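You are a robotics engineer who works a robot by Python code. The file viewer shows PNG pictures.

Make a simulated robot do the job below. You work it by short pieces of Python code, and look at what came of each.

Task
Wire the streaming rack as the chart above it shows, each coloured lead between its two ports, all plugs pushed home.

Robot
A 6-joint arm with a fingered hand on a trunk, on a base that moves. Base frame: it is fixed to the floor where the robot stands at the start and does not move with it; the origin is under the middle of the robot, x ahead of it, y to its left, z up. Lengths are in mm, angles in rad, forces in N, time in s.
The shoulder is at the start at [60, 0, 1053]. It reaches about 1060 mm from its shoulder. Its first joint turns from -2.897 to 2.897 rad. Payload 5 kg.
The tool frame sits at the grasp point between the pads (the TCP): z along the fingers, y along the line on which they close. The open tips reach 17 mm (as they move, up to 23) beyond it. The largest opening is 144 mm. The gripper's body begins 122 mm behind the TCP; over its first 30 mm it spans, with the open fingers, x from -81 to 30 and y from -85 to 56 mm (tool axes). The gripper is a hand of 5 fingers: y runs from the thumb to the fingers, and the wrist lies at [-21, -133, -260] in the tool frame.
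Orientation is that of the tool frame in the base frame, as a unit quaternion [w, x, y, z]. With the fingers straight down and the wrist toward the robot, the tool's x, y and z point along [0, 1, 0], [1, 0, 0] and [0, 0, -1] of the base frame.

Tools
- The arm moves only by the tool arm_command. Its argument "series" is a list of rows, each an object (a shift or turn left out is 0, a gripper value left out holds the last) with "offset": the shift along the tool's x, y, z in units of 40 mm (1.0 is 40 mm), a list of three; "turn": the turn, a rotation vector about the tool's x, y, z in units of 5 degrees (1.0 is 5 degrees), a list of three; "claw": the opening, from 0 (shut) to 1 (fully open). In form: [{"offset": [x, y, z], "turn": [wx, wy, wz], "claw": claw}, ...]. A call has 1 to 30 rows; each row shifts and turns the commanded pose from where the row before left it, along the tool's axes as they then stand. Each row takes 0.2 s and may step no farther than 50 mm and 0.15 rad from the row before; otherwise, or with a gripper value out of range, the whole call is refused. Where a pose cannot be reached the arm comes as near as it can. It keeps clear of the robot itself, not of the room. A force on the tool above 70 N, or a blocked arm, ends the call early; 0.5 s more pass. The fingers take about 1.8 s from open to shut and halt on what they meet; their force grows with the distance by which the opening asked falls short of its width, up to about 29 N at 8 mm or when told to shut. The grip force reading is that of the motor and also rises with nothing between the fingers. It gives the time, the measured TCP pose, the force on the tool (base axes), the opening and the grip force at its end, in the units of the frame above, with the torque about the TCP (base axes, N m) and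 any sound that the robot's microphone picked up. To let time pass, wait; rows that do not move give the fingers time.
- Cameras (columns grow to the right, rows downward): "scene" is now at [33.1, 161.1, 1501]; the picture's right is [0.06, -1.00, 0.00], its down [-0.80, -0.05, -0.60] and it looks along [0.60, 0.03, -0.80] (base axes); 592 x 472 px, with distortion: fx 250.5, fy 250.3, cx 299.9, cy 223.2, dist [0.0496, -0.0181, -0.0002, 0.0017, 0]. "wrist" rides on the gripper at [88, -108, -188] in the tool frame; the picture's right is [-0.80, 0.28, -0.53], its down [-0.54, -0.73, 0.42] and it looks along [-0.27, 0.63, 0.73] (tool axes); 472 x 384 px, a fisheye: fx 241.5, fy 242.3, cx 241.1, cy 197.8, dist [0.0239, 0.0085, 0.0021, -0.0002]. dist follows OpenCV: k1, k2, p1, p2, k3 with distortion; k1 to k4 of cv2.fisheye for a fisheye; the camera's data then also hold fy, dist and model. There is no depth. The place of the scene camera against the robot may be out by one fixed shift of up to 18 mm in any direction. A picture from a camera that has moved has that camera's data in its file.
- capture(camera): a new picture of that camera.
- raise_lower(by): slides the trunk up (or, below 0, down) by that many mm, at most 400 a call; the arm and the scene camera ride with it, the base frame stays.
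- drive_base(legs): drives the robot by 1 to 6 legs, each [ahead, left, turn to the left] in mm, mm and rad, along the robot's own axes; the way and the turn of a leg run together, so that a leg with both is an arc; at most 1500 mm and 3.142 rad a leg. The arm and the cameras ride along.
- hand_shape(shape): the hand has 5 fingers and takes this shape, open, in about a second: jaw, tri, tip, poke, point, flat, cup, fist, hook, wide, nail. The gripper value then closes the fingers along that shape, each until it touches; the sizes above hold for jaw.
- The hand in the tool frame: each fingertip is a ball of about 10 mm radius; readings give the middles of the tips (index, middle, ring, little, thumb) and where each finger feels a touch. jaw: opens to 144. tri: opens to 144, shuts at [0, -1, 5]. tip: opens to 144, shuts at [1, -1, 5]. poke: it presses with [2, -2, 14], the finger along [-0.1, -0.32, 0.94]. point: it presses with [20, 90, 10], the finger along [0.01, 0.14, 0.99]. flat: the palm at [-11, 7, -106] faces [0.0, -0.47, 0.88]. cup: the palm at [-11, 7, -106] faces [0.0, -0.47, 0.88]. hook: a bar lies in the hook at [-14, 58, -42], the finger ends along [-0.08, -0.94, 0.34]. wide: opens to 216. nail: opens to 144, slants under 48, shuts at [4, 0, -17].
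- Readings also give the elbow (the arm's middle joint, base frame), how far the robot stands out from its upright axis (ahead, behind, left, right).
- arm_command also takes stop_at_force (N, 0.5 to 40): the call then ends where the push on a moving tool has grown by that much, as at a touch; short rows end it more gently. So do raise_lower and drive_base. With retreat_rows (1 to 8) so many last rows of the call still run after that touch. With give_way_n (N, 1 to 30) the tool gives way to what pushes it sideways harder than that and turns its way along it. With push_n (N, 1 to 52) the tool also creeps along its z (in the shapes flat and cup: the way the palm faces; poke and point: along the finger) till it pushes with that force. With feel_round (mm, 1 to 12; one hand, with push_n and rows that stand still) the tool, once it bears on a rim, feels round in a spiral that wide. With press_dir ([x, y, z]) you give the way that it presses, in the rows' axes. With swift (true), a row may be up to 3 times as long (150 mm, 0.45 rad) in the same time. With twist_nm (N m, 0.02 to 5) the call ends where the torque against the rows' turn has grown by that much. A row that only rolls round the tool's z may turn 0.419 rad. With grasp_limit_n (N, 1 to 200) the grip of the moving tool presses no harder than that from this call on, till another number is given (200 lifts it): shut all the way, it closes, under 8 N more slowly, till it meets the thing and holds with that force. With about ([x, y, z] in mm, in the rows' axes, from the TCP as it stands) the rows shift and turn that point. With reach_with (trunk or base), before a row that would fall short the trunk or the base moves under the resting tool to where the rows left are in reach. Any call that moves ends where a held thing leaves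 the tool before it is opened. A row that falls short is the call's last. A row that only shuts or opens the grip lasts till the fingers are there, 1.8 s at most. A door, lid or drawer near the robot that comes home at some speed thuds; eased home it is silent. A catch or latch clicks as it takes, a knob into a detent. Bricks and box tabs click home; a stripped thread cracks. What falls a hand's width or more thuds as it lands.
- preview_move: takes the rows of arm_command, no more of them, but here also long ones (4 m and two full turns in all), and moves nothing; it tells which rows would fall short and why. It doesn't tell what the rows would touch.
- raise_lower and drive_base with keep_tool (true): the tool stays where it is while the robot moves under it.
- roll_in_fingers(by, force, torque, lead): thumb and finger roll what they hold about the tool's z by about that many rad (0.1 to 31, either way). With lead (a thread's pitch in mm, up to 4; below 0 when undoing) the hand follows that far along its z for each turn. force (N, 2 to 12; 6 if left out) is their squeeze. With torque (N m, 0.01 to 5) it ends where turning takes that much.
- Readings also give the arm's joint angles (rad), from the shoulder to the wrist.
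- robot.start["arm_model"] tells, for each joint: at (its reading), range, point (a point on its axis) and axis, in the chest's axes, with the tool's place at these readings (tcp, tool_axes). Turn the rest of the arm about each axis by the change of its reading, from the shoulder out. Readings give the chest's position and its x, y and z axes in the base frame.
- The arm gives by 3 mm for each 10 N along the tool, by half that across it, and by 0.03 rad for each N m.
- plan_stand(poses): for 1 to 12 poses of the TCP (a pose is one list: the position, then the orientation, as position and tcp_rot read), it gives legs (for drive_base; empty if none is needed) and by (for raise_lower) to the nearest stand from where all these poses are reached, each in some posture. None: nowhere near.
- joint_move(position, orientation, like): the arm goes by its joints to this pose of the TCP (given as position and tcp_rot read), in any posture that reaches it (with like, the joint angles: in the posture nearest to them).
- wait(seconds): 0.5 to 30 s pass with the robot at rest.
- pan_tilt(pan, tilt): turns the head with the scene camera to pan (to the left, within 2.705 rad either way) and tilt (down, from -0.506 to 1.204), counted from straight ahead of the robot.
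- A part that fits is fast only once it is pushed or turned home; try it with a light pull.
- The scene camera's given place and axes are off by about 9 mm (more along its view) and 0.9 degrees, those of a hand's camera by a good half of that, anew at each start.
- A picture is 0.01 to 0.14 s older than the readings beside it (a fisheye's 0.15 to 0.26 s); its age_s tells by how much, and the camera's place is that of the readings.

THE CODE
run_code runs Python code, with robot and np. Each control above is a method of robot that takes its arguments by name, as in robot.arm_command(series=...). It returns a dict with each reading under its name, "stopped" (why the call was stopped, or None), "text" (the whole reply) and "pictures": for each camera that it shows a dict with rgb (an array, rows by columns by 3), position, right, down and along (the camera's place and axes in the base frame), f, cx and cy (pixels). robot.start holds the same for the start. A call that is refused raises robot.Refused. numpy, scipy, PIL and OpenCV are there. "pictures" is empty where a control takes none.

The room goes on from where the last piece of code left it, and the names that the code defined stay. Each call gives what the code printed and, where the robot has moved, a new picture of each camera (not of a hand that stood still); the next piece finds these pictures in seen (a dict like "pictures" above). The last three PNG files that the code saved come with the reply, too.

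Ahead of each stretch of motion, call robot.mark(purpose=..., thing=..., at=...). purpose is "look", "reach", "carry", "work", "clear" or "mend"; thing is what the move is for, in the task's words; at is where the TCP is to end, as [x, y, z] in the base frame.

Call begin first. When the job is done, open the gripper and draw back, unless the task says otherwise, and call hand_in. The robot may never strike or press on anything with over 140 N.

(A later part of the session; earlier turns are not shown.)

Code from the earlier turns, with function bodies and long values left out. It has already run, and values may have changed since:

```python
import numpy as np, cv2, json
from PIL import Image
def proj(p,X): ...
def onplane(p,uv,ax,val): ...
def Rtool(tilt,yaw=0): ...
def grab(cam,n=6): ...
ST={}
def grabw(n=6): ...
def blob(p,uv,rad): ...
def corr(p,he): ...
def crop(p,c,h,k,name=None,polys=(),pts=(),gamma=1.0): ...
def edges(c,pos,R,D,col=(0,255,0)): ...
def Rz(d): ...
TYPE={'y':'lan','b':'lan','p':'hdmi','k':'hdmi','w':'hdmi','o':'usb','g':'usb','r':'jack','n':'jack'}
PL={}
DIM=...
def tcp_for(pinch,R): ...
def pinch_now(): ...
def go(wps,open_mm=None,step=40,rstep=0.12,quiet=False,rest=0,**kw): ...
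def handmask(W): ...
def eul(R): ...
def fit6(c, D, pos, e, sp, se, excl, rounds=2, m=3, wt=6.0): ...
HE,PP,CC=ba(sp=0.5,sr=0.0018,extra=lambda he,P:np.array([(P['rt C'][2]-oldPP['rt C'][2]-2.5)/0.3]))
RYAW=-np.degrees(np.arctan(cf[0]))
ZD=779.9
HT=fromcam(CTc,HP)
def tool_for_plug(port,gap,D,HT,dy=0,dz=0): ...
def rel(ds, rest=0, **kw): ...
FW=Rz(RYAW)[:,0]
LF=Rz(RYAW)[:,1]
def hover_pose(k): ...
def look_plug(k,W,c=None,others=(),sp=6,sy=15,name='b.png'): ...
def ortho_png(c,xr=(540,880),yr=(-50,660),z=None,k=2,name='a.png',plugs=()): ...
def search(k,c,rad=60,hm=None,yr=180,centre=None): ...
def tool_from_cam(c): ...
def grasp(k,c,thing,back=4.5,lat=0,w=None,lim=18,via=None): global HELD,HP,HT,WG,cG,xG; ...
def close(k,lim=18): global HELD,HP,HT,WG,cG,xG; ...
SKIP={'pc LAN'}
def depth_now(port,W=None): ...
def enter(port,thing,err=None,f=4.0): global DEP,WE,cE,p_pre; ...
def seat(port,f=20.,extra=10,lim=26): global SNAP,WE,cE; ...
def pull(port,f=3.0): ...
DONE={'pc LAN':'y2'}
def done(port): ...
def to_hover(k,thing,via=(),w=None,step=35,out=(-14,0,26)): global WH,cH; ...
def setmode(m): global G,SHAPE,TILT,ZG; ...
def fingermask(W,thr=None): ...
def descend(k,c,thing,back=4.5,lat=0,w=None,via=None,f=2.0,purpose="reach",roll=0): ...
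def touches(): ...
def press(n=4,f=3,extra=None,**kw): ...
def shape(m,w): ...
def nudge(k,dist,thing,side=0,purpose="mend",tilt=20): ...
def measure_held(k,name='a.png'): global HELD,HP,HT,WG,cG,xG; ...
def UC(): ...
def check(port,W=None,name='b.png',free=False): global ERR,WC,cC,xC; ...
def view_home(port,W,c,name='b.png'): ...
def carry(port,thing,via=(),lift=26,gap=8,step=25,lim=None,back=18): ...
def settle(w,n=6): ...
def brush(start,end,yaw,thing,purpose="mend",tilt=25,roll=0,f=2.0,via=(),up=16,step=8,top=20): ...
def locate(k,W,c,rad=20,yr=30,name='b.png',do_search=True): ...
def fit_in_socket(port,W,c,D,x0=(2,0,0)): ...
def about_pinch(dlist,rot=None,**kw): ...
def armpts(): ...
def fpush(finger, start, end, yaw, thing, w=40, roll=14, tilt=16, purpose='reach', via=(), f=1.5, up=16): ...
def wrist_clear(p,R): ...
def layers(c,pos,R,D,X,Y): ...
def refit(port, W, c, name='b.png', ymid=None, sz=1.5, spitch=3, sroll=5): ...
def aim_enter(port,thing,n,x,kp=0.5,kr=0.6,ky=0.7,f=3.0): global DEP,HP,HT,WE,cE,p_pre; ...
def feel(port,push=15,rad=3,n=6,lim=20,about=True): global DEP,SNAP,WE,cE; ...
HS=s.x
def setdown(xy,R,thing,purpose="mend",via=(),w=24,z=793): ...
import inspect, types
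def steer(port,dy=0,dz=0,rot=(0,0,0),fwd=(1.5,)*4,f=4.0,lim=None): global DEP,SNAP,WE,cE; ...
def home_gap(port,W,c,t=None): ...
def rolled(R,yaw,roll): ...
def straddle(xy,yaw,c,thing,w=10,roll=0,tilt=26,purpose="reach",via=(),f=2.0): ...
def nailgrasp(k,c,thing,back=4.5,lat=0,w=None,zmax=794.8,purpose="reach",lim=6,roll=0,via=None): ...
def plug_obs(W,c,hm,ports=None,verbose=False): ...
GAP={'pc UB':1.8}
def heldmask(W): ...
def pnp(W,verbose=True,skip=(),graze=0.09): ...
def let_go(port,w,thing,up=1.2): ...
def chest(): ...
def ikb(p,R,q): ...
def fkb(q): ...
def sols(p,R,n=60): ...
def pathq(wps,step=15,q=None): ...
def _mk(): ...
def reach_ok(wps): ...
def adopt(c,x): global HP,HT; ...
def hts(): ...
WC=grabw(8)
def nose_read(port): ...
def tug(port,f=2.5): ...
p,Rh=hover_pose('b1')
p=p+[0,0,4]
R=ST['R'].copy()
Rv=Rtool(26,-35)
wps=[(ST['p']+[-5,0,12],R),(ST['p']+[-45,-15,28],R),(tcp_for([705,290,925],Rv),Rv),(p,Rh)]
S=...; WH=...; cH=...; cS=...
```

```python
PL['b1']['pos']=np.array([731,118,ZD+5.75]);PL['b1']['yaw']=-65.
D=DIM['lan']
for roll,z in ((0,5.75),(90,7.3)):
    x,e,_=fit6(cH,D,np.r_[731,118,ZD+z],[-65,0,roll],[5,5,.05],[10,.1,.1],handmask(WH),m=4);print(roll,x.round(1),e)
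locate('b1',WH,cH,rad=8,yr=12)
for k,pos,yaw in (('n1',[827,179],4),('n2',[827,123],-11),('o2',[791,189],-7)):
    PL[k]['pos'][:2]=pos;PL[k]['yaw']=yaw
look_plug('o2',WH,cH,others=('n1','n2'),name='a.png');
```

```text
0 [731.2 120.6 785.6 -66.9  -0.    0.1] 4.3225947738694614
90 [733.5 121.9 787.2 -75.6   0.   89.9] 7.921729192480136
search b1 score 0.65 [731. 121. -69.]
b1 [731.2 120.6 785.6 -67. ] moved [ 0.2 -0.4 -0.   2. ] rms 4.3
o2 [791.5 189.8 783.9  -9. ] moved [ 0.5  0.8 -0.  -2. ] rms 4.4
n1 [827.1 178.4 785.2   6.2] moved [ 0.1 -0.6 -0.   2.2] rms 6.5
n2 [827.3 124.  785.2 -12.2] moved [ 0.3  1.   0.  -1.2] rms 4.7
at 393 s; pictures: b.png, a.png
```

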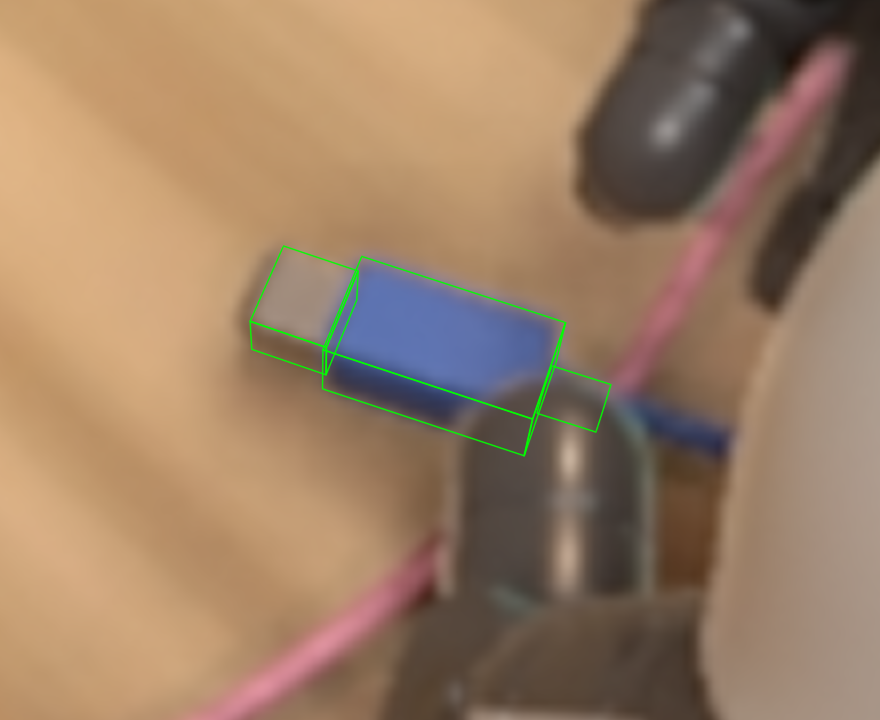

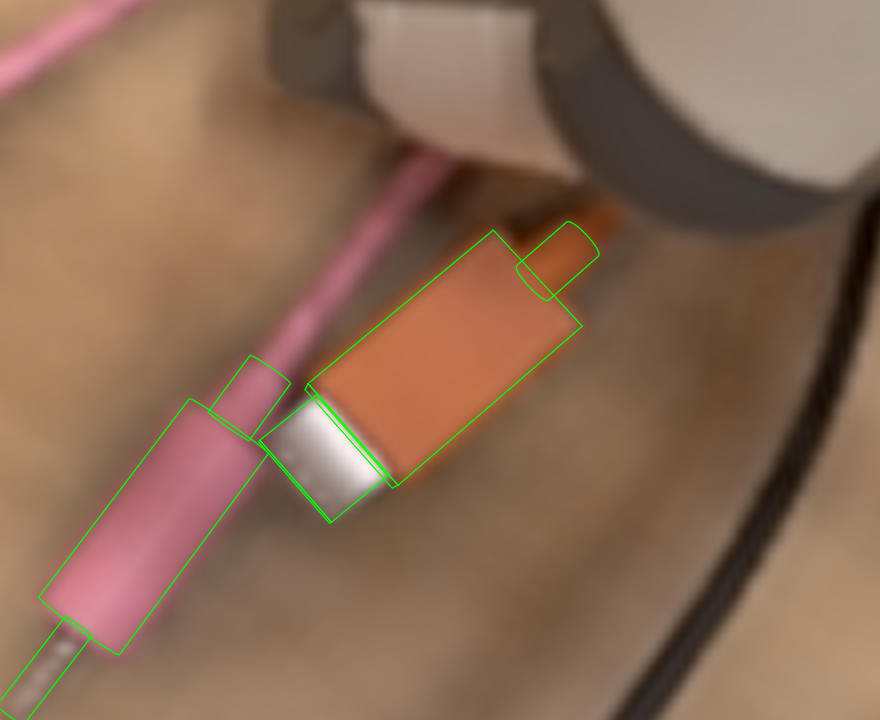

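```python
th='blue lead plug for ROUTER LAN A'
ok=nailgrasp('b1',cH,th,back=3.5,w=24,roll=2);print(hts())
if ok and 8<ST['r']['opening']<15 and abs(HT[0][1])<3.5:
    R=ST['R'].copy();Ra=rolled(Rtool(26,-66),-66,2);Rb=rolled(Rtool(26,-55),-55,2)
    wps=[(ST['p']+[-2,0,20],R),(tcp_for([660,108,845],Ra),Ra),(tcp_for([572,135,882],Rb),Rb)]
    robot.mark(purpose="carry", thing=th, at=tool_for_plug('rt A',18,DIM['lan'],HT)[0].round().tolist())
    if reach_ok(wps):
        go(wps,step=20,rest=2,grasp_limit_n=7);print(hts())
        W=grabw(4);c=pnp(W,skip=SKIP);ortho_png(c,xr=(530,880),yr=(0,480),k=2.5,name='a.png')
```

```text
ik err 0.0 margins [2.84 1.45 0.96 1.75 1.12 0.38] end [-0.02  0.61  0.    1.61 -1.11  1.74  2.62]
t 395.9 pinch [728.6 124.6 792.8] tilt 25.9 yaw -66.9 roll -1.8 F [-0.1, -0.1, 2.3] open 24.2 gf 0.1 tips [3.3, 22.0, -15.9] [3.8, -23.4, -17.8] stop stopped in row 10: the force on the tool changed by as much as was asked; the commanded pose now lies on the row's line, as far along as the tool got
    touch: [[-3.7, 15.6, -6.7], -, -, -, -]
    stopped in row 10: the force on the tool changed by as much as was asked; the commanded pose now lies on the row's line, as far along as the tool got
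aim [729.9 123.8 791.5]
   index [713.8 119.8 779.8]
t 398.4 pinch [730.2 123.  790.8] tilt 26.0 yaw -66.8 roll -2.1 F [1.8, 0.7, 3.0] open 11.3 gf 6.1 tips [4.6, 14.0, -15.5] [3.9, -18.3, -17.6] stop None
    mean force: [1.07, 0.69, 3.1]
    torque: [0.0, -0.02, -0.01]
    touch: [[3.0, 7.3, -14.4], -, -, -, [4.1, -9.0, -18.5]]
   index [723.8 118.8 787.9]
   thumb [738.3 125.9 792.6]
pnp: too few
held [732.5 120.9 785.6 -63.5  -0.    0. ] rms 4.6 in tool [ 4.7 -0.9 -9.6] yaw vs hand 3.4
[np.float64(14.3), np.float64(18.4)]
ik err 0.0 margins [2.78 1.47 0.36 1.72 1.1  0.41] end [-0.09  0.    0.    2.21 -1.15  1.67  2.55]
t 401.2 pinch [571.9 136.1 882. ] tilt 26.1 yaw -55.3 roll -1.8 F [-0.1, 0.2, -0.7] open 10.3 gf 6.4 tips [4.3, 14.0, -16.1] [3.1, -18.0, -18.3] stop None
    mean force: [-0.14, -0.12, -0.07]
    touch: [[3.5, 5.5, -15.9], -, -, -, [4.6, -8.9, -17.1]]
[np.float64(15.8), np.float64(17.4)]
pnp: too few
at 402 s; pictures: scene, wrist, c.png, a.png
```

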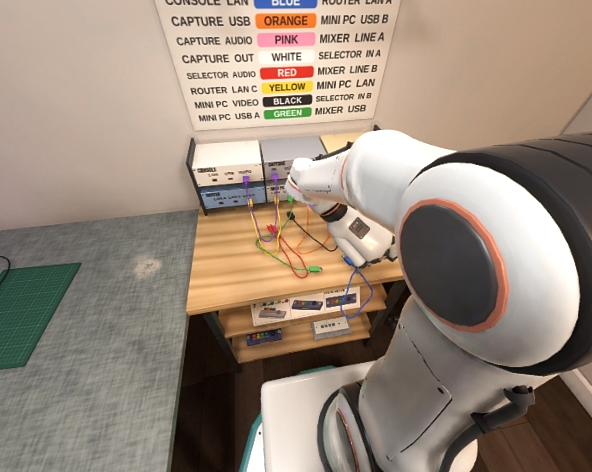

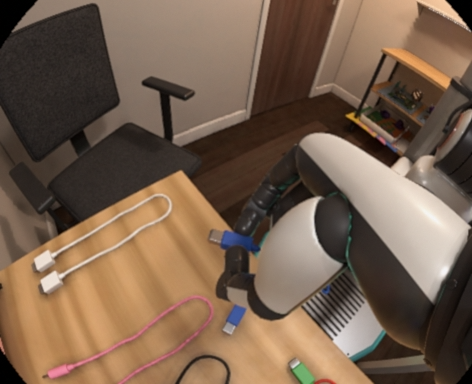

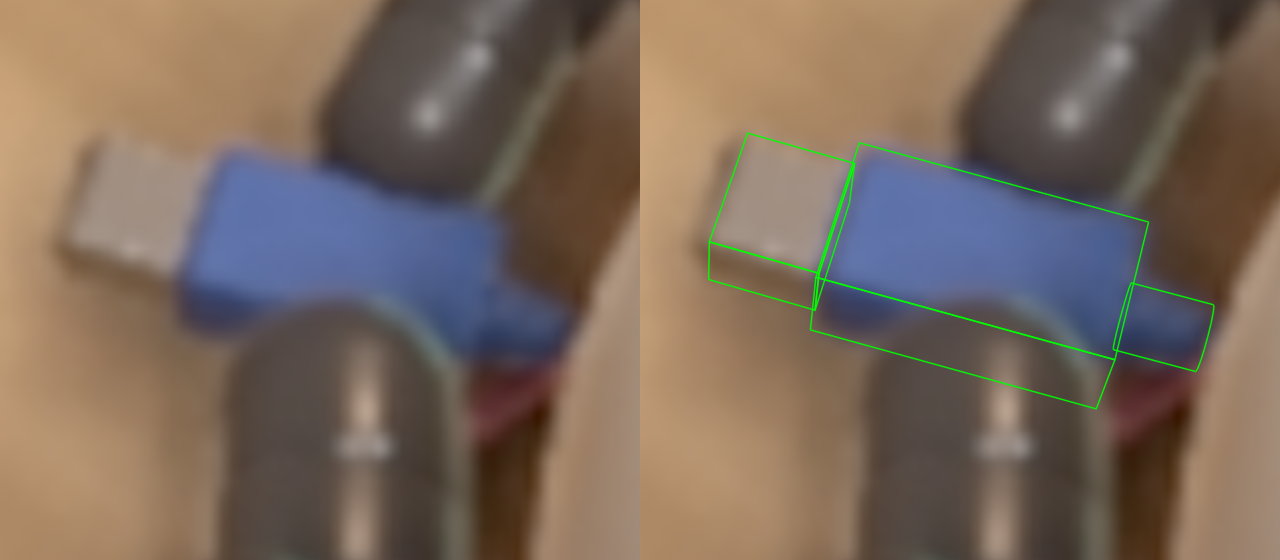

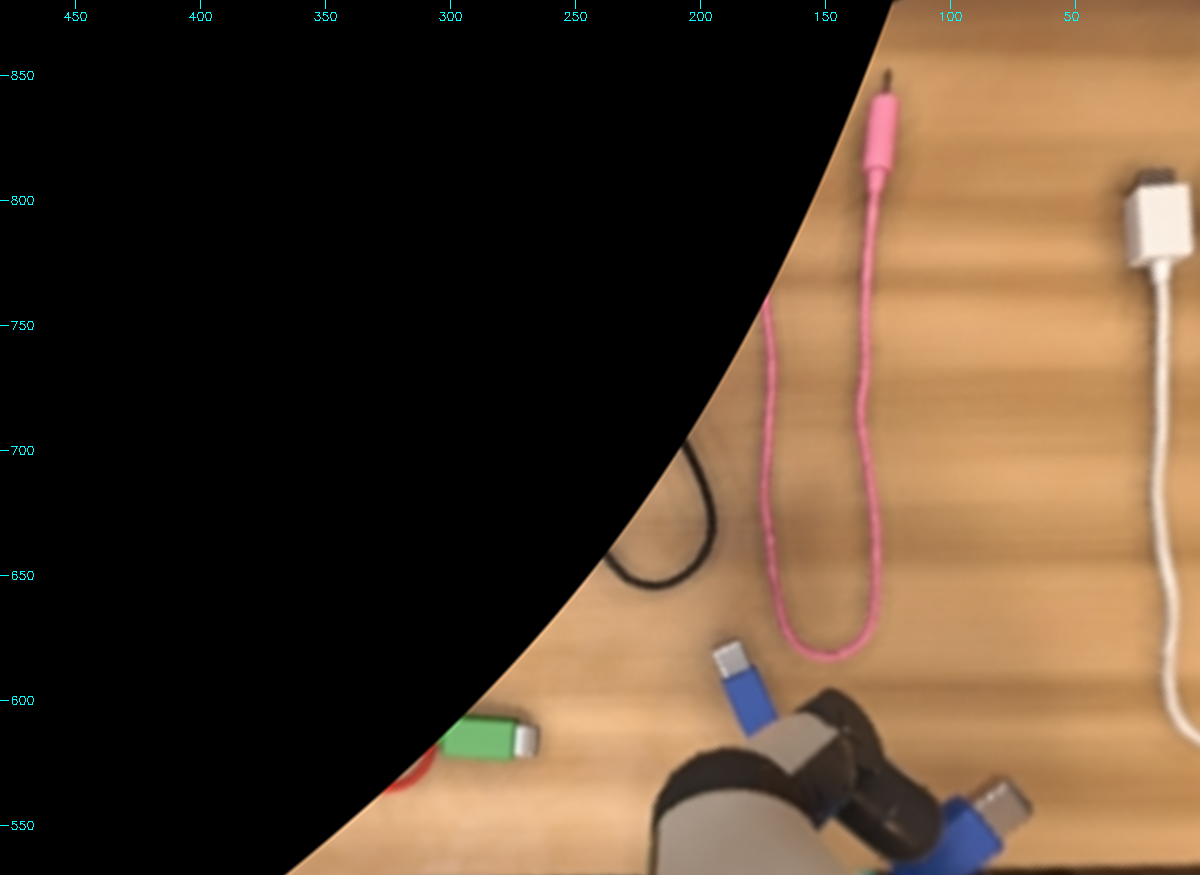

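```python
p,R=tool_for_plug('rt A',16,DIM['lan'],HT)
via=[(tcp_for([612,330,912],Rtool(26,-28)),rolled(Rtool(26,-28),-28,2)),(tcp_for([690,530,885],R),R)]
carry('rt A',th,via=via,lift=0,gap=16,lim=7,back=24,step=32);touches();print(hts(),'readings',nose_read('rt A').round(1))
S=grab('scene',8);cS=corr(S,HS);ortho_png(cS,xr=(500,880),yr=(0,660),k=2,name='a.png');
```

```text
ik err 0.0 margins [2.06 1.38 0.36 1.64 1.1  0.46] end [-0.69  0.68  0.    1.36 -1.22  1.61  2.26]
t 406.5 pinch [820.3 554.6 838.3] tilt 25.7 yaw -2.0 roll -1.9 F [-0.6, -0.8, 0.2] open 10.3 gf 7.0 tips [4.3, 14.0, -16.1] [3.4, -17.6, -18.6] stop None
    mean force: [0.54, -0.18, -0.12]
    touch: [[4.1, 6.3, -16.0], -, -, -, [3.4, -8.5, -18.8]]
pnp n 10 shift px [1.15 0.87] d [-0.5 -1.3  0.6] [ 1.  -2.6  0.2] rms 0.39
nose rigid [-15.2   0.2  -0.5] [ 0.3  0.  -0.2]  refit [-15.3   0.3  -1.8] [1.4 0.1 5. ] rms 6.6
   index [821.6 548.  837.4]
   thumb [820.3 562.8 840.1]
[np.float64(16.2), np.float64(18.4)] readings [-16.3   1.3  -0.6]
at 407 s; pictures: scene, wrist, b.png, a.png
```

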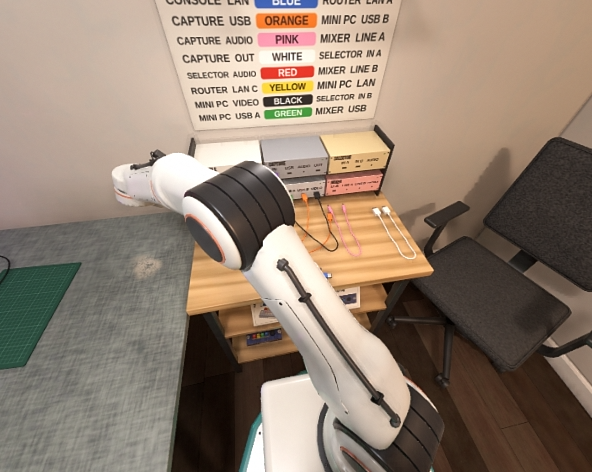

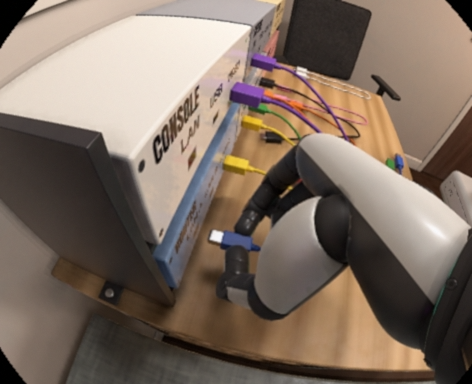

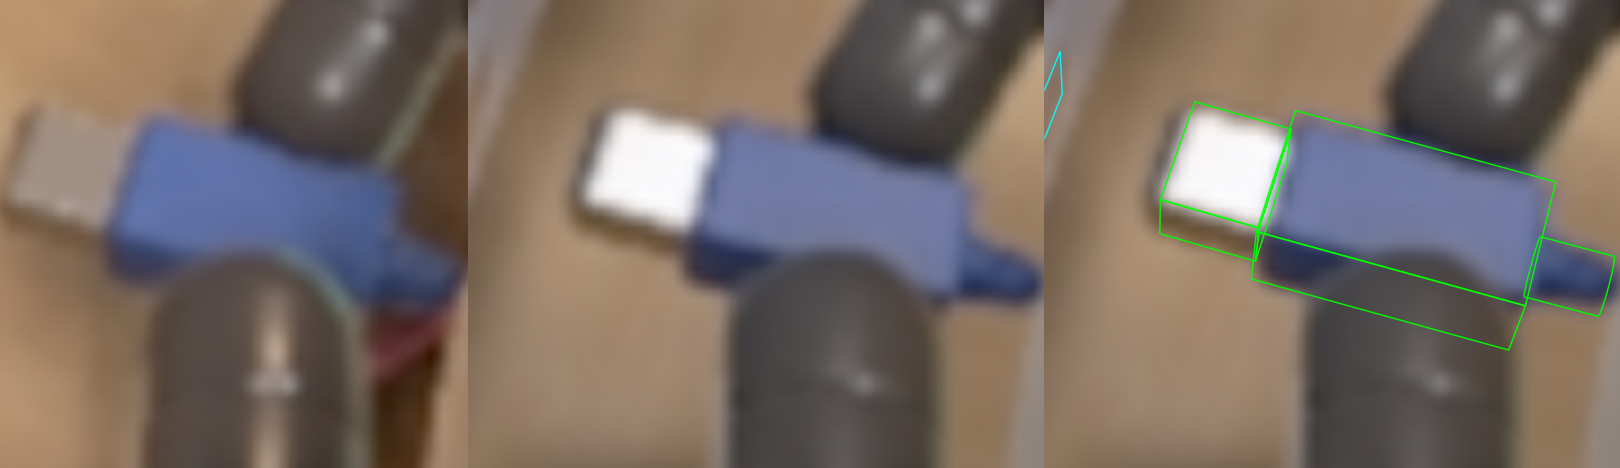

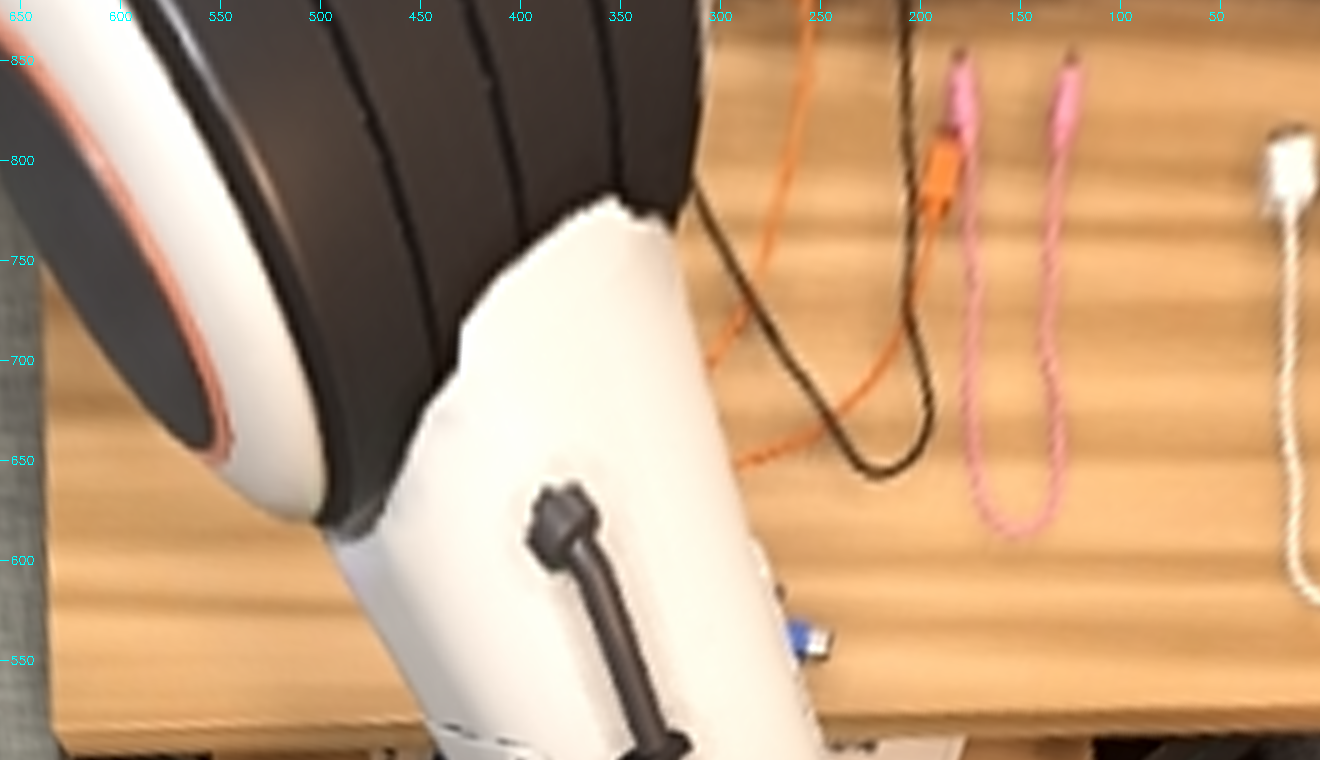

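```python
robot.mark(purpose="work", thing='blue lead plug into ROUTER LAN A', at=(ST['p']+FW*26).round().tolist())
steer('rt A',dy=-0.4,dz=0.5,rot=(-0.5,0,-0.8),fwd=(3,4,3,1.5,0.01,0.01,0.01),f=4);print(hts(),'readings',nose_read('rt A').round(1))
```

```text
t 408.1 pinch [832.2 554.2 838.6] tilt 26.2 yaw -2.6 roll -1.3 F [-0.1, 1.2, -0.6] open 10.3 gf 7.0 tips [4.3, 14.0, -16.1] [3.4, -17.6, -18.6] stop None
    mean force: [0.16, -0.31, -0.12]
    torque: [-0.01, -0.02, 0.05]
    touch: [[4.3, 6.2, -16.3], -, -, -, [3.6, -9.1, -17.8]]
nose [-4.3  2.   1. ] snap False
[np.float64(16.5), np.float64(17.6)] readings [-4.4  0.3 -0. ]
at 408 s; pictures: scene, wrist, b.png
```

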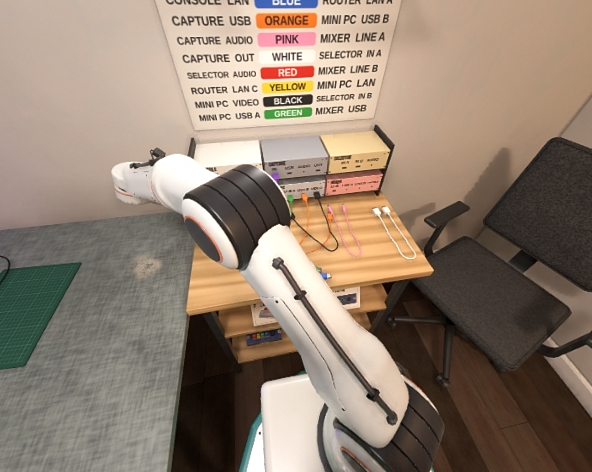

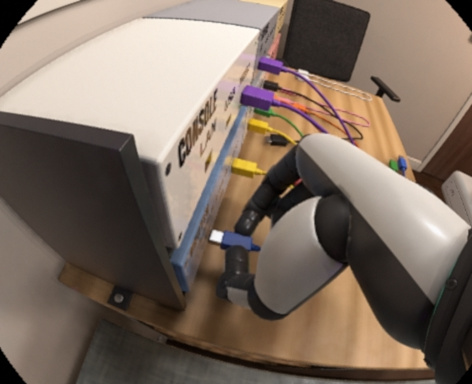

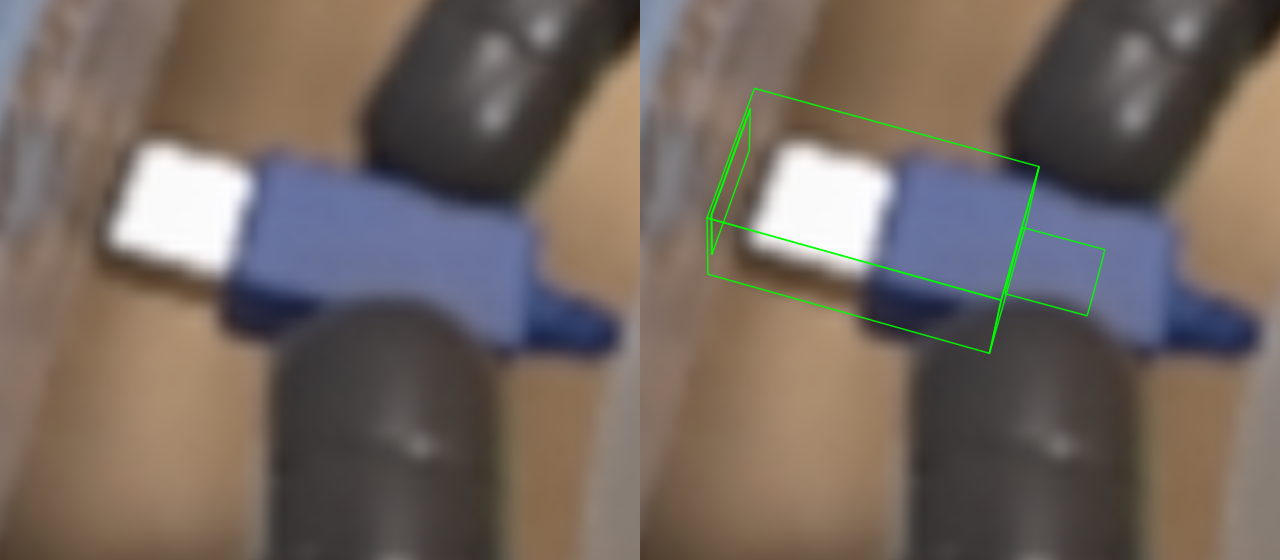

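```python
W=grabw(10);c=pnp(W,'v',skip=SKIP|{'rt A'});print(depth_now('rt A',W)[0].round(1))
c_prev=pnp(WC,'v',skip=SKIP|{'rt A'})
def overlay(W,c,ctr,h,k):
    pl=[]
    for port in DONE:
        D=DIM[TYPE[DONE[port][0]]];pl+=edges(c,PP[port]-FW*D['L']/2,Rz(RYAW),{**D,'l':.01})
    return crop(W,ctr,h,k,polys=pl,pts=[proj(c,X) for X in PP.values()],gamma=.8)
Image.fromarray(np.hstack([overlay(WC,c_prev,(215,180),(65,110),5),overlay(W,c,(220,180),(65,110),5)])).save('a.png')
```

```text
pc LAN [0.49 1.25] rms 9.0
   rt C [0.3  1.28] rms 9.8
   pc UB [-2.29 -2.04] rms 7.4
   pc UA [-2.03 -1.87] rms 12.2
   cap IN [0.31 1.3 ] rms 12.8
   con VID [1.07 1.48] rms 12.2
[('cap USB', [-0.2, 0.4], np.float64(0.09)), ('s cap BL', [-0.0, 2.3], np.float64(0.12)), ('con USB', [-0.2, 1.6], np.float64(0.18)), ('pc LAN', [0.5, 1.3], None), ('rt C', [0.3, 1.3], None), ('pc UB', [-2.3, -2.0], None), ('pc UA', [-2.0, -1.9], None), ('cap IN', [0.3, 1.3], None), ('con VID', [1.1, 1.5], None)]
pnp n 7 shift px [-0.01  1.28] d [-0.1 -0.9 -0.1] [ 2.1 -0.7  0.1] rms 0.46
[-4.3  2.1  1.1]
   pc LAN [1.25 1.09] rms 9.5
   rt C [1.24 0.87] rms 8.9
   pc UB [-2.8   0.05] rms 10.4
   pc UA [0.93 1.93] rms 10.5
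   cap IN [1.3  1.42] rms 13.9
   con VID [1.88 1.24] rms 11.0
[('cap OUT', [0.7, 0.2], np.float64(0.1)), ('cap AUD', [0.6, 1.3], np.float64(0.11)), ('cap USB', [0.9, 0.3], np.float64(0.13)), ('s sel BL', [-1.3, -0.8], np.float64(0.09)), ('s con BR', [2.7, -0.4], np.float64(0.16)), ('led con', [1.2, 0.5], np.float64(0.18)), ('con USB', [1.2, 1.5], np.float64(0.24)), ('con LAN', [1.2, 2.1], np.float64(0.29)), ('pc LAN', [1.2, 1.1], None), ('rt C', [1.2, 0.9], None), ('pc UB', [-2.8, 0.1], None), ('pc UA', [0.9, 1.9], None), ('con VID', [1.9, 1.2], None)]
pnp n 10 shift px [1.15 0.87] d [-0.5 -1.3  0.6] [ 1.  -2.6  0.2] rms 0.39
at 408 s; pictures: a.png
```

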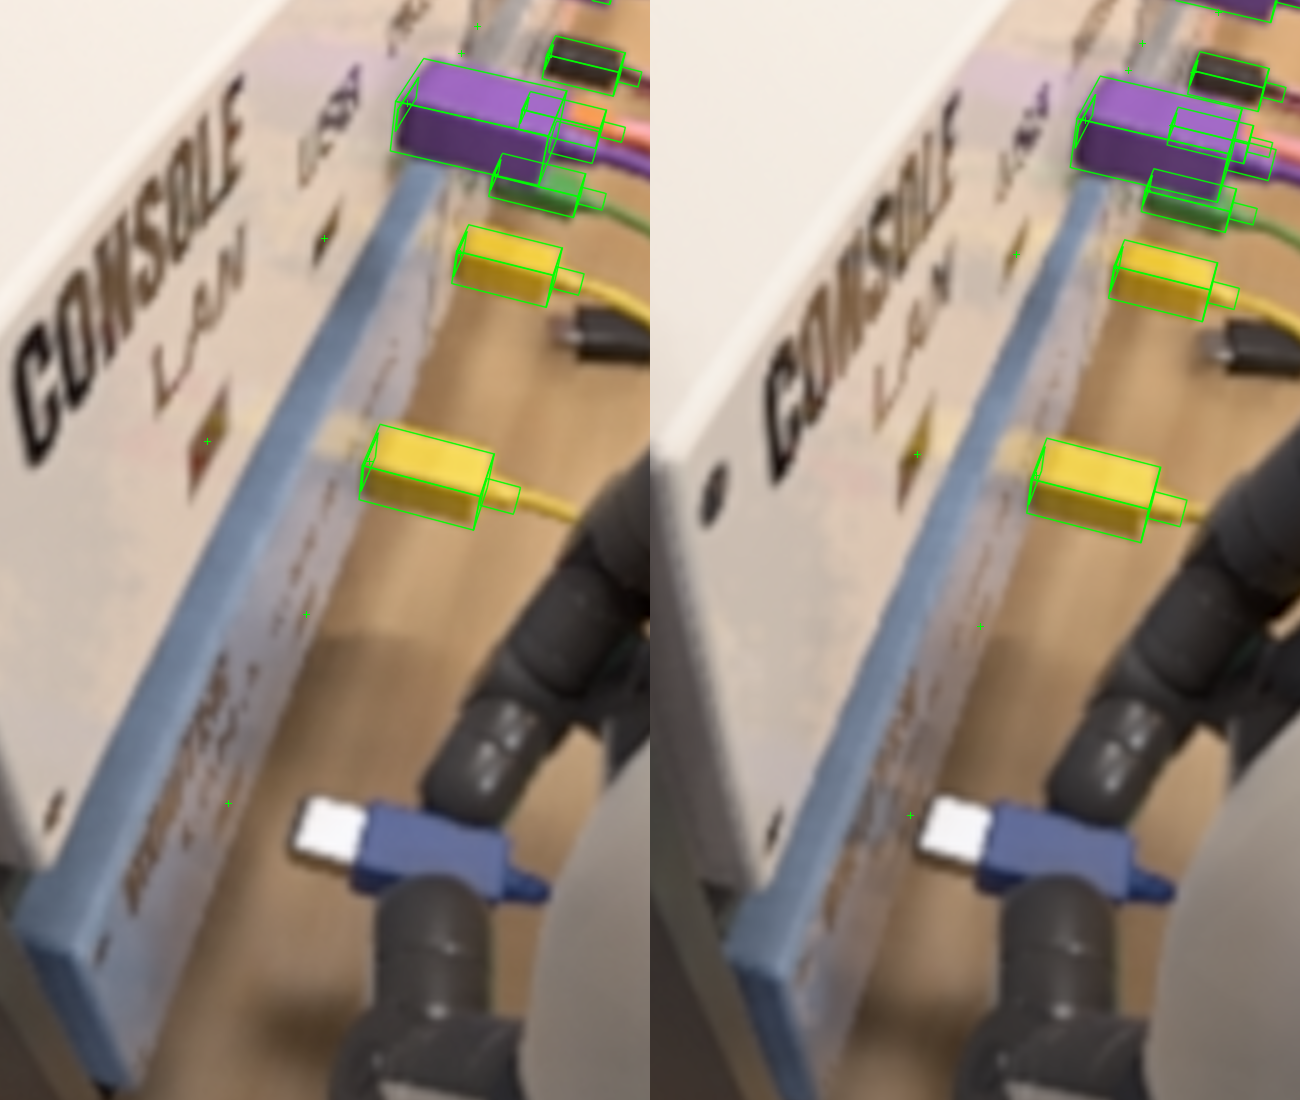

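```python
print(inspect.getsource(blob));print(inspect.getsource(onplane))
for nm,u,z,rad in (('con BL',(150+54/5,70+812/5),916,4),('rt screw',(150+103/5,70+948/5),874,3),('bolt',(110.5,293),784,4)):
    u1=blob(c_prev,np.array(u),rad) if nm!='bolt' else np.array(u)
    X=onplane(c_prev,u1,z);u2p=proj(c,X)
    a=crop(WC,u1,10,1).astype(np.float32);best=[]
    for dx in np.arange(-3,3.1,.25):
        for dy in np.arange(-3,3.1,.25):
            b=crop(W,u2p+[dx,dy],10,1).astype(np.float32);best.append((np.mean(((a-a.mean((0,1)))-(b-b.mean((0,1))))**2),dx,dy))
    print(nm,X.round(1),u2p.round(1),min(best))
print(c_prev['position'].round(1),c['position'].round(1),ST['p'])
```

```text
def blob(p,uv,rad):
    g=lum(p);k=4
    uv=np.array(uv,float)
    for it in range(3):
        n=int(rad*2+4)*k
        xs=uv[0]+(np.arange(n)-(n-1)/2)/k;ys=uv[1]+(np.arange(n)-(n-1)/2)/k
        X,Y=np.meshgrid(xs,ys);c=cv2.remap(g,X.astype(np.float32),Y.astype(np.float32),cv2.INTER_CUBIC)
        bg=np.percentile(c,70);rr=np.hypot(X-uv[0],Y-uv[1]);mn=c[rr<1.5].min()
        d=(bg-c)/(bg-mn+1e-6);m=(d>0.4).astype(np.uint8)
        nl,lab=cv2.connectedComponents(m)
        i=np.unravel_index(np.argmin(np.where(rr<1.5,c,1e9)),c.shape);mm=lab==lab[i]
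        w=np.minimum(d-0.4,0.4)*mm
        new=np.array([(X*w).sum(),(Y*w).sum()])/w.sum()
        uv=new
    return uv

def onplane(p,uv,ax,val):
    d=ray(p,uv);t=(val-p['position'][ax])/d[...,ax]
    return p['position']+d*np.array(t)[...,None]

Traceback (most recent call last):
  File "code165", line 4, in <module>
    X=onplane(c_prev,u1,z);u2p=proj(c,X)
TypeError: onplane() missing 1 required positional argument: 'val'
at 408 s; pictures: none, as the robot has not moved
```

```python
for nm,u,z,rad in (('con BL',(150+54/5,70+812/5),916,4),('rt screw',(150+103/5,70+948/5),874,3),('bolt',(110.5,293),784,4)):
    u1=blob(c_prev,np.array(u),rad) if nm!='bolt' else np.array(u)
    X=onplane(c_prev,u1,2,z);u2p=proj(c,X)
    a=crop(WC,u1,7,1).astype(np.float32);best=[]
    for dx in np.arange(-4,4.1,.25):
        for dy in np.arange(-4,4.1,.25):
            b=crop(W,u2p+[dx,dy],7,1).astype(np.float32);best.append((np.mean(((a-a.mean((0,1)))-(b-b.mean((0,1))))**2),dx,dy))
    print(nm,X.round(1),u2p.round(1),min(best))
print(c_prev['position'].round(1),c['position'].round(1),ST['p'])
```

```text
con BL [865.2 604.4 916. ] [180.5 234.7] (np.float32(207.34268), np.float64(-1.0), np.float64(1.0))
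rt screw [865.3 604.  874. ] [186.1 262.4] (np.float32(101.00029), np.float64(-0.75), np.float64(1.25))
bolt [937.6 634.9 784. ] [120.3 296.7] (np.float32(36.35873), np.float64(-0.5), np.float64(1.25))
[ 819.8  656.4 1035.7] [ 830.5  661.1 1035.9] [837.1 554.1 821.8]
at 408 s; pictures: none, as the robot has not moved
```

```python
xf=lambda y:869.63-(y-368.4)*np.tan(np.radians(RYAW))+0.35
dz_=lambda y:-(y-400)*0.0018
for nm,y,zs in (('con L',604.1,(969.1,916.1)),('rt L',604.1,(874.4,821.4)),('rt R',410.,(874.4,821.4)),('pc L',393.7,(874.4,821.4)),('pc R',199.4,(874.4,821.4)),('cap R',199.4,(969.1,916.1)),('mx L',183.3,(874.4,821.4)),('sel R',-10.9,(969.1,916.1)),('mx R',-10.9,(874.4,821.4))):
    for j,z in enumerate(zs): PP['s %s%d'%(nm,j)]=np.array([xf(y),y,z+dz_(y)*.8])
PP['mx A']=np.array([874.85,109.9,833.5]);PP['mx B']=np.array([875.8,62.0,833.55])
GAP['pc UB']=1.8
c=pnp(W,'v',skip=SKIP|{'rt A'});DEP=depth_now('rt A',W)[0];print(DEP.round(1))
off=0.5*(DEP[1]-0.45*DEP[2])+0.5*0.55;z_=0.3
steer('rt A',dy=-(off+0.45*z_)+0.2,dz=-z_,fwd=(1.0,)+(1.4,)*7,f=3.8,lim=8);print(hts(),'readings',nose_read('rt A').round(1))
```

```text
pc LAN [0.49 1.25] rms 9.0
   rt C [0.3  1.28] rms 9.8
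   pc UB [-2.29 -2.04] rms 7.4
   pc UA [-2.03 -1.87] rms 12.2
   cap IN [0.31 1.3 ] rms 12.8
   con VID [1.07 1.48] rms 12.2
[('cap USB', [-0.2, 0.4], np.float64(0.09)), ('s cap BL', [-0.0, 2.3], np.float64(0.12)), ('con USB', [-0.2, 1.6], np.float64(0.18)), ('pc LAN', [0.5, 1.3], None), ('rt C', [0.3, 1.3], None), ('pc UB', [-2.3, -2.0], None), ('pc UA', [-2.0, -1.9], None), ('cap IN', [0.3, 1.3], None), ('con VID', [1.1, 1.5], None)]
pnp n 7 shift px [-0.01  1.28] d [-0.1 -0.9 -0.1] [ 2.1 -0.7  0.1] rms 0.46
[-4.3  2.1  1.1]
t 410.1 pinch [838.6 554.2 839.6] tilt 26.2 yaw -2.6 roll -1.3 F [-0.8, 0.2, 0.3] open 10.2 gf 8.3 tips [4.3, 14.0, -16.1] [2.9, -16.3, -18.5] stop stopped in row 7: the force on the tool changed by as much as was asked; the commanded pose now lies on the row's line, as far along as the tool got
    torque: [0.01, 0.0, 0.01]
    touch: [[4.2, 5.1, -15.6], -, -, -, [4.0, -8.5, -17.9]]
    stopped in row 7: the force on the tool changed by as much as was asked; the commanded pose now lies on the row's line, as far along as the tool got
nose [2.9 0.8 0.6] snap False
[np.float64(15.9), np.float64(17.8)] readings [2.1 0.2 1. ]
at 410 s; pictures: scene, wrist, b.png
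```

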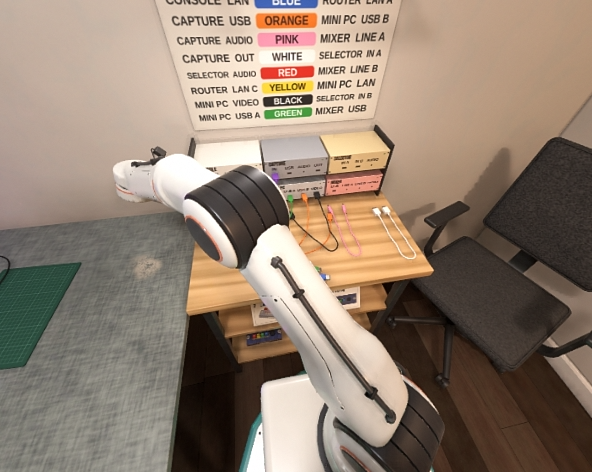

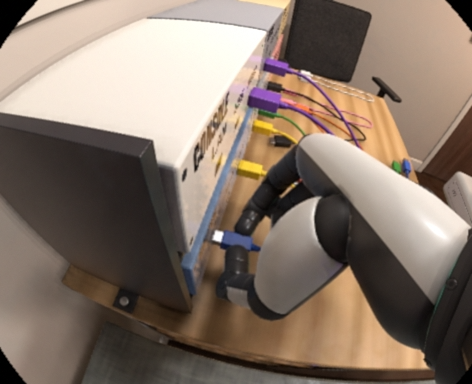

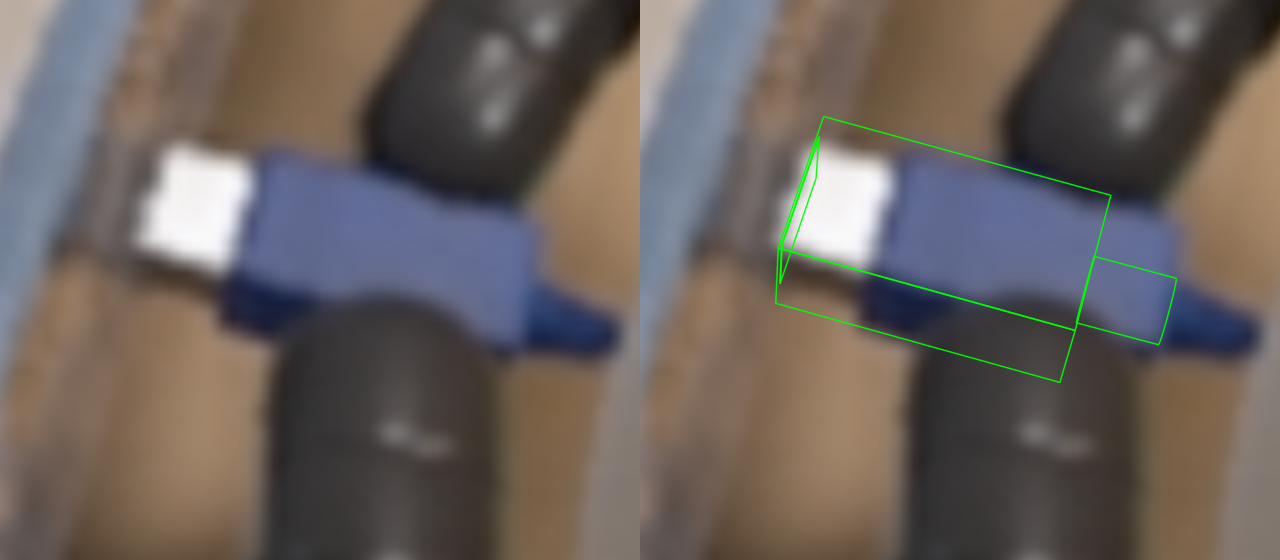

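```python
steer('rt A',fwd=(1.0,)+(2.0,)*7,f=18,lim=22);print(hts())
if SNAP: F=tug('rt A')
```

```text
t 412.1 pinch [848.6 554.5 839.4] tilt 26.1 yaw -2.9 roll -1.1 F [-13.0, -2.4, 1.9] open 9.3 gf 21.9 tips [4.3, 14.1, -14.9] [2.3, -16.3, -18.7] stop None
    torque: [0.01, -0.17, -0.02]
    touch: [[0.7, 7.3, -12.2], -, -, -, [0.1, -8.5, -13.8]]
    heard: snap
nose [12.5  0.7  1.6] snap True
[np.float64(11.3), np.float64(12.4)]
t 413.2 pinch [845.2 554.9 838.5] tilt 26.1 yaw -2.7 roll -1.2 F [0.5, 1.8, 1.6] open 8.3 gf 21.9 tips [4.7, 14.4, -14.8] [3.0, -16.5, -18.1] stop None
    mean force: [0.21, 1.54, 1.8]
    touch: [[2.3, 7.3, -12.5], -, -, -, [1.7, -7.9, -14.3]]
went back 3.4 of 7.8
at 413 s; pictures: scene, wrist, b.png
```

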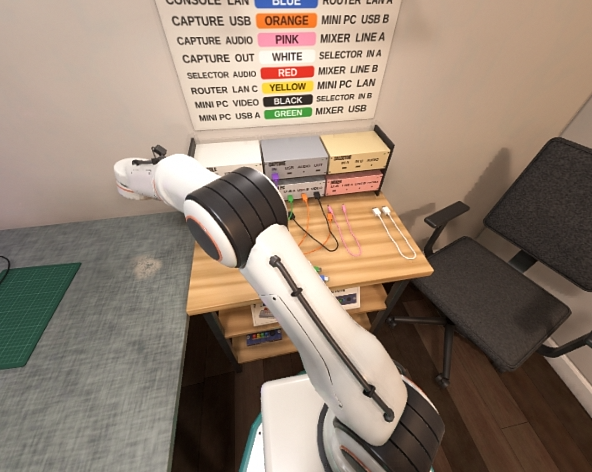

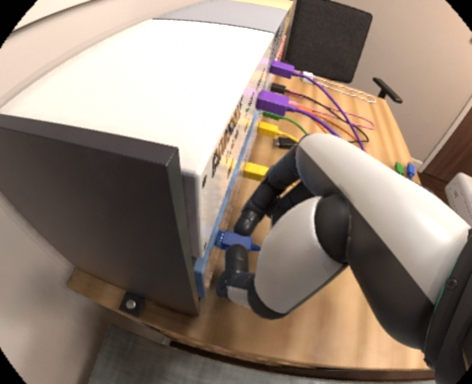

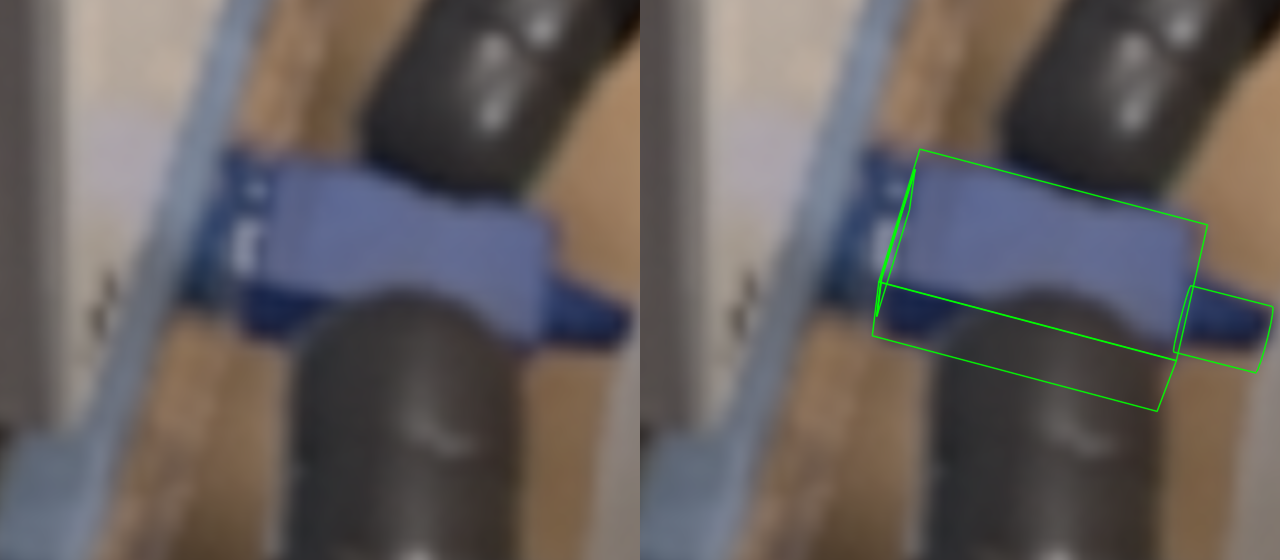

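```python
r=rel([-FW*1.2],rest=2)
def tug(port,f=2.5):
    F=-np.array(ST['r']['contact_force'])@FW;d=max(F,0)/1.9+f/2.2+0.7;n=int(np.ceil(d/2.8))
    a=pinch_now();r=rel([-FW*d/n]*n,rest=2);back=(a-pinch_now())@FW;print('went back %.1f of %.1f'%(back,d));return r['mean force'][0]
if ST['r']['mean force'][0]>0.8:
    done('rt A');let_go('rt A',21,'blue lead plug in ROUTER LAN A',up=0.3)
    R=ST['R'].copy();Rv=Rtool(26,-50);pv=tcp_for([640,470,850],Rv)
    wps=[(ST['p']+[-5,0,13],R),(ST['p']+[-45,0,30],R),(pv,Rv)]
    robot.mark(purpose="reach", thing='blue lead, free end', at=pv.round().tolist())
    if reach_ok(wps):
        go(wps,step=36,rest=3,open_mm=10);WH=grabw(6);cH=pnp(WH,skip=SKIP)
        ortho_png(cH,xr=(520,880),yr=(180,640),k=3,name='a.png');crop(WH,(200,240),(130,100),4.5,'b.png',gamma=.85)
```

```text
t 413.9 pinch [847.1 554.6 838.4] tilt 26.1 yaw -2.7 roll -1.2 F [2.1, 1.9, 2.1] open 8.3 gf 21.8 tips [5.4, 12.6, -14.9] [4.1, -16.7, -18.1] stop None
    mean force: [3.03, 1.69, 2.26]
    touch: [[1.4, 5.7, -12.1], -, -, -, [2.3, -8.9, -14.3]]
t 415.8 pinch [846.  554.3 838.2] tilt 26.0 yaw -2.7 roll -1.2 F [0.1, -0.4, 0.5] open 22.2 gf 0.2 tips [4.1, 21.8, -16.4] [2.8, -22.3, -18.2] stop None
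    mean force: [-0.16, 0.19, 0.22]
ik err 0.0 margins [2.13 1.36 0.99 1.61 0.74 0.36] end [-0.69  0.54  0.    1.58 -1.09  2.12  2.64]
t 418.6 pinch [639.1 470.5 848.5] tilt 25.9 yaw -49.8 roll 0.1 F [0.4, 0.2, -0.6] open 9.6 gf 0.0 tips [4.1, 15.4, -14.5] [2.9, -15.5, -17.5] stop None
    mean force: [-0.16, 0.16, 0.16]
pnp: too few
at 419 s; pictures: scene, wrist, a.png, b.png
```

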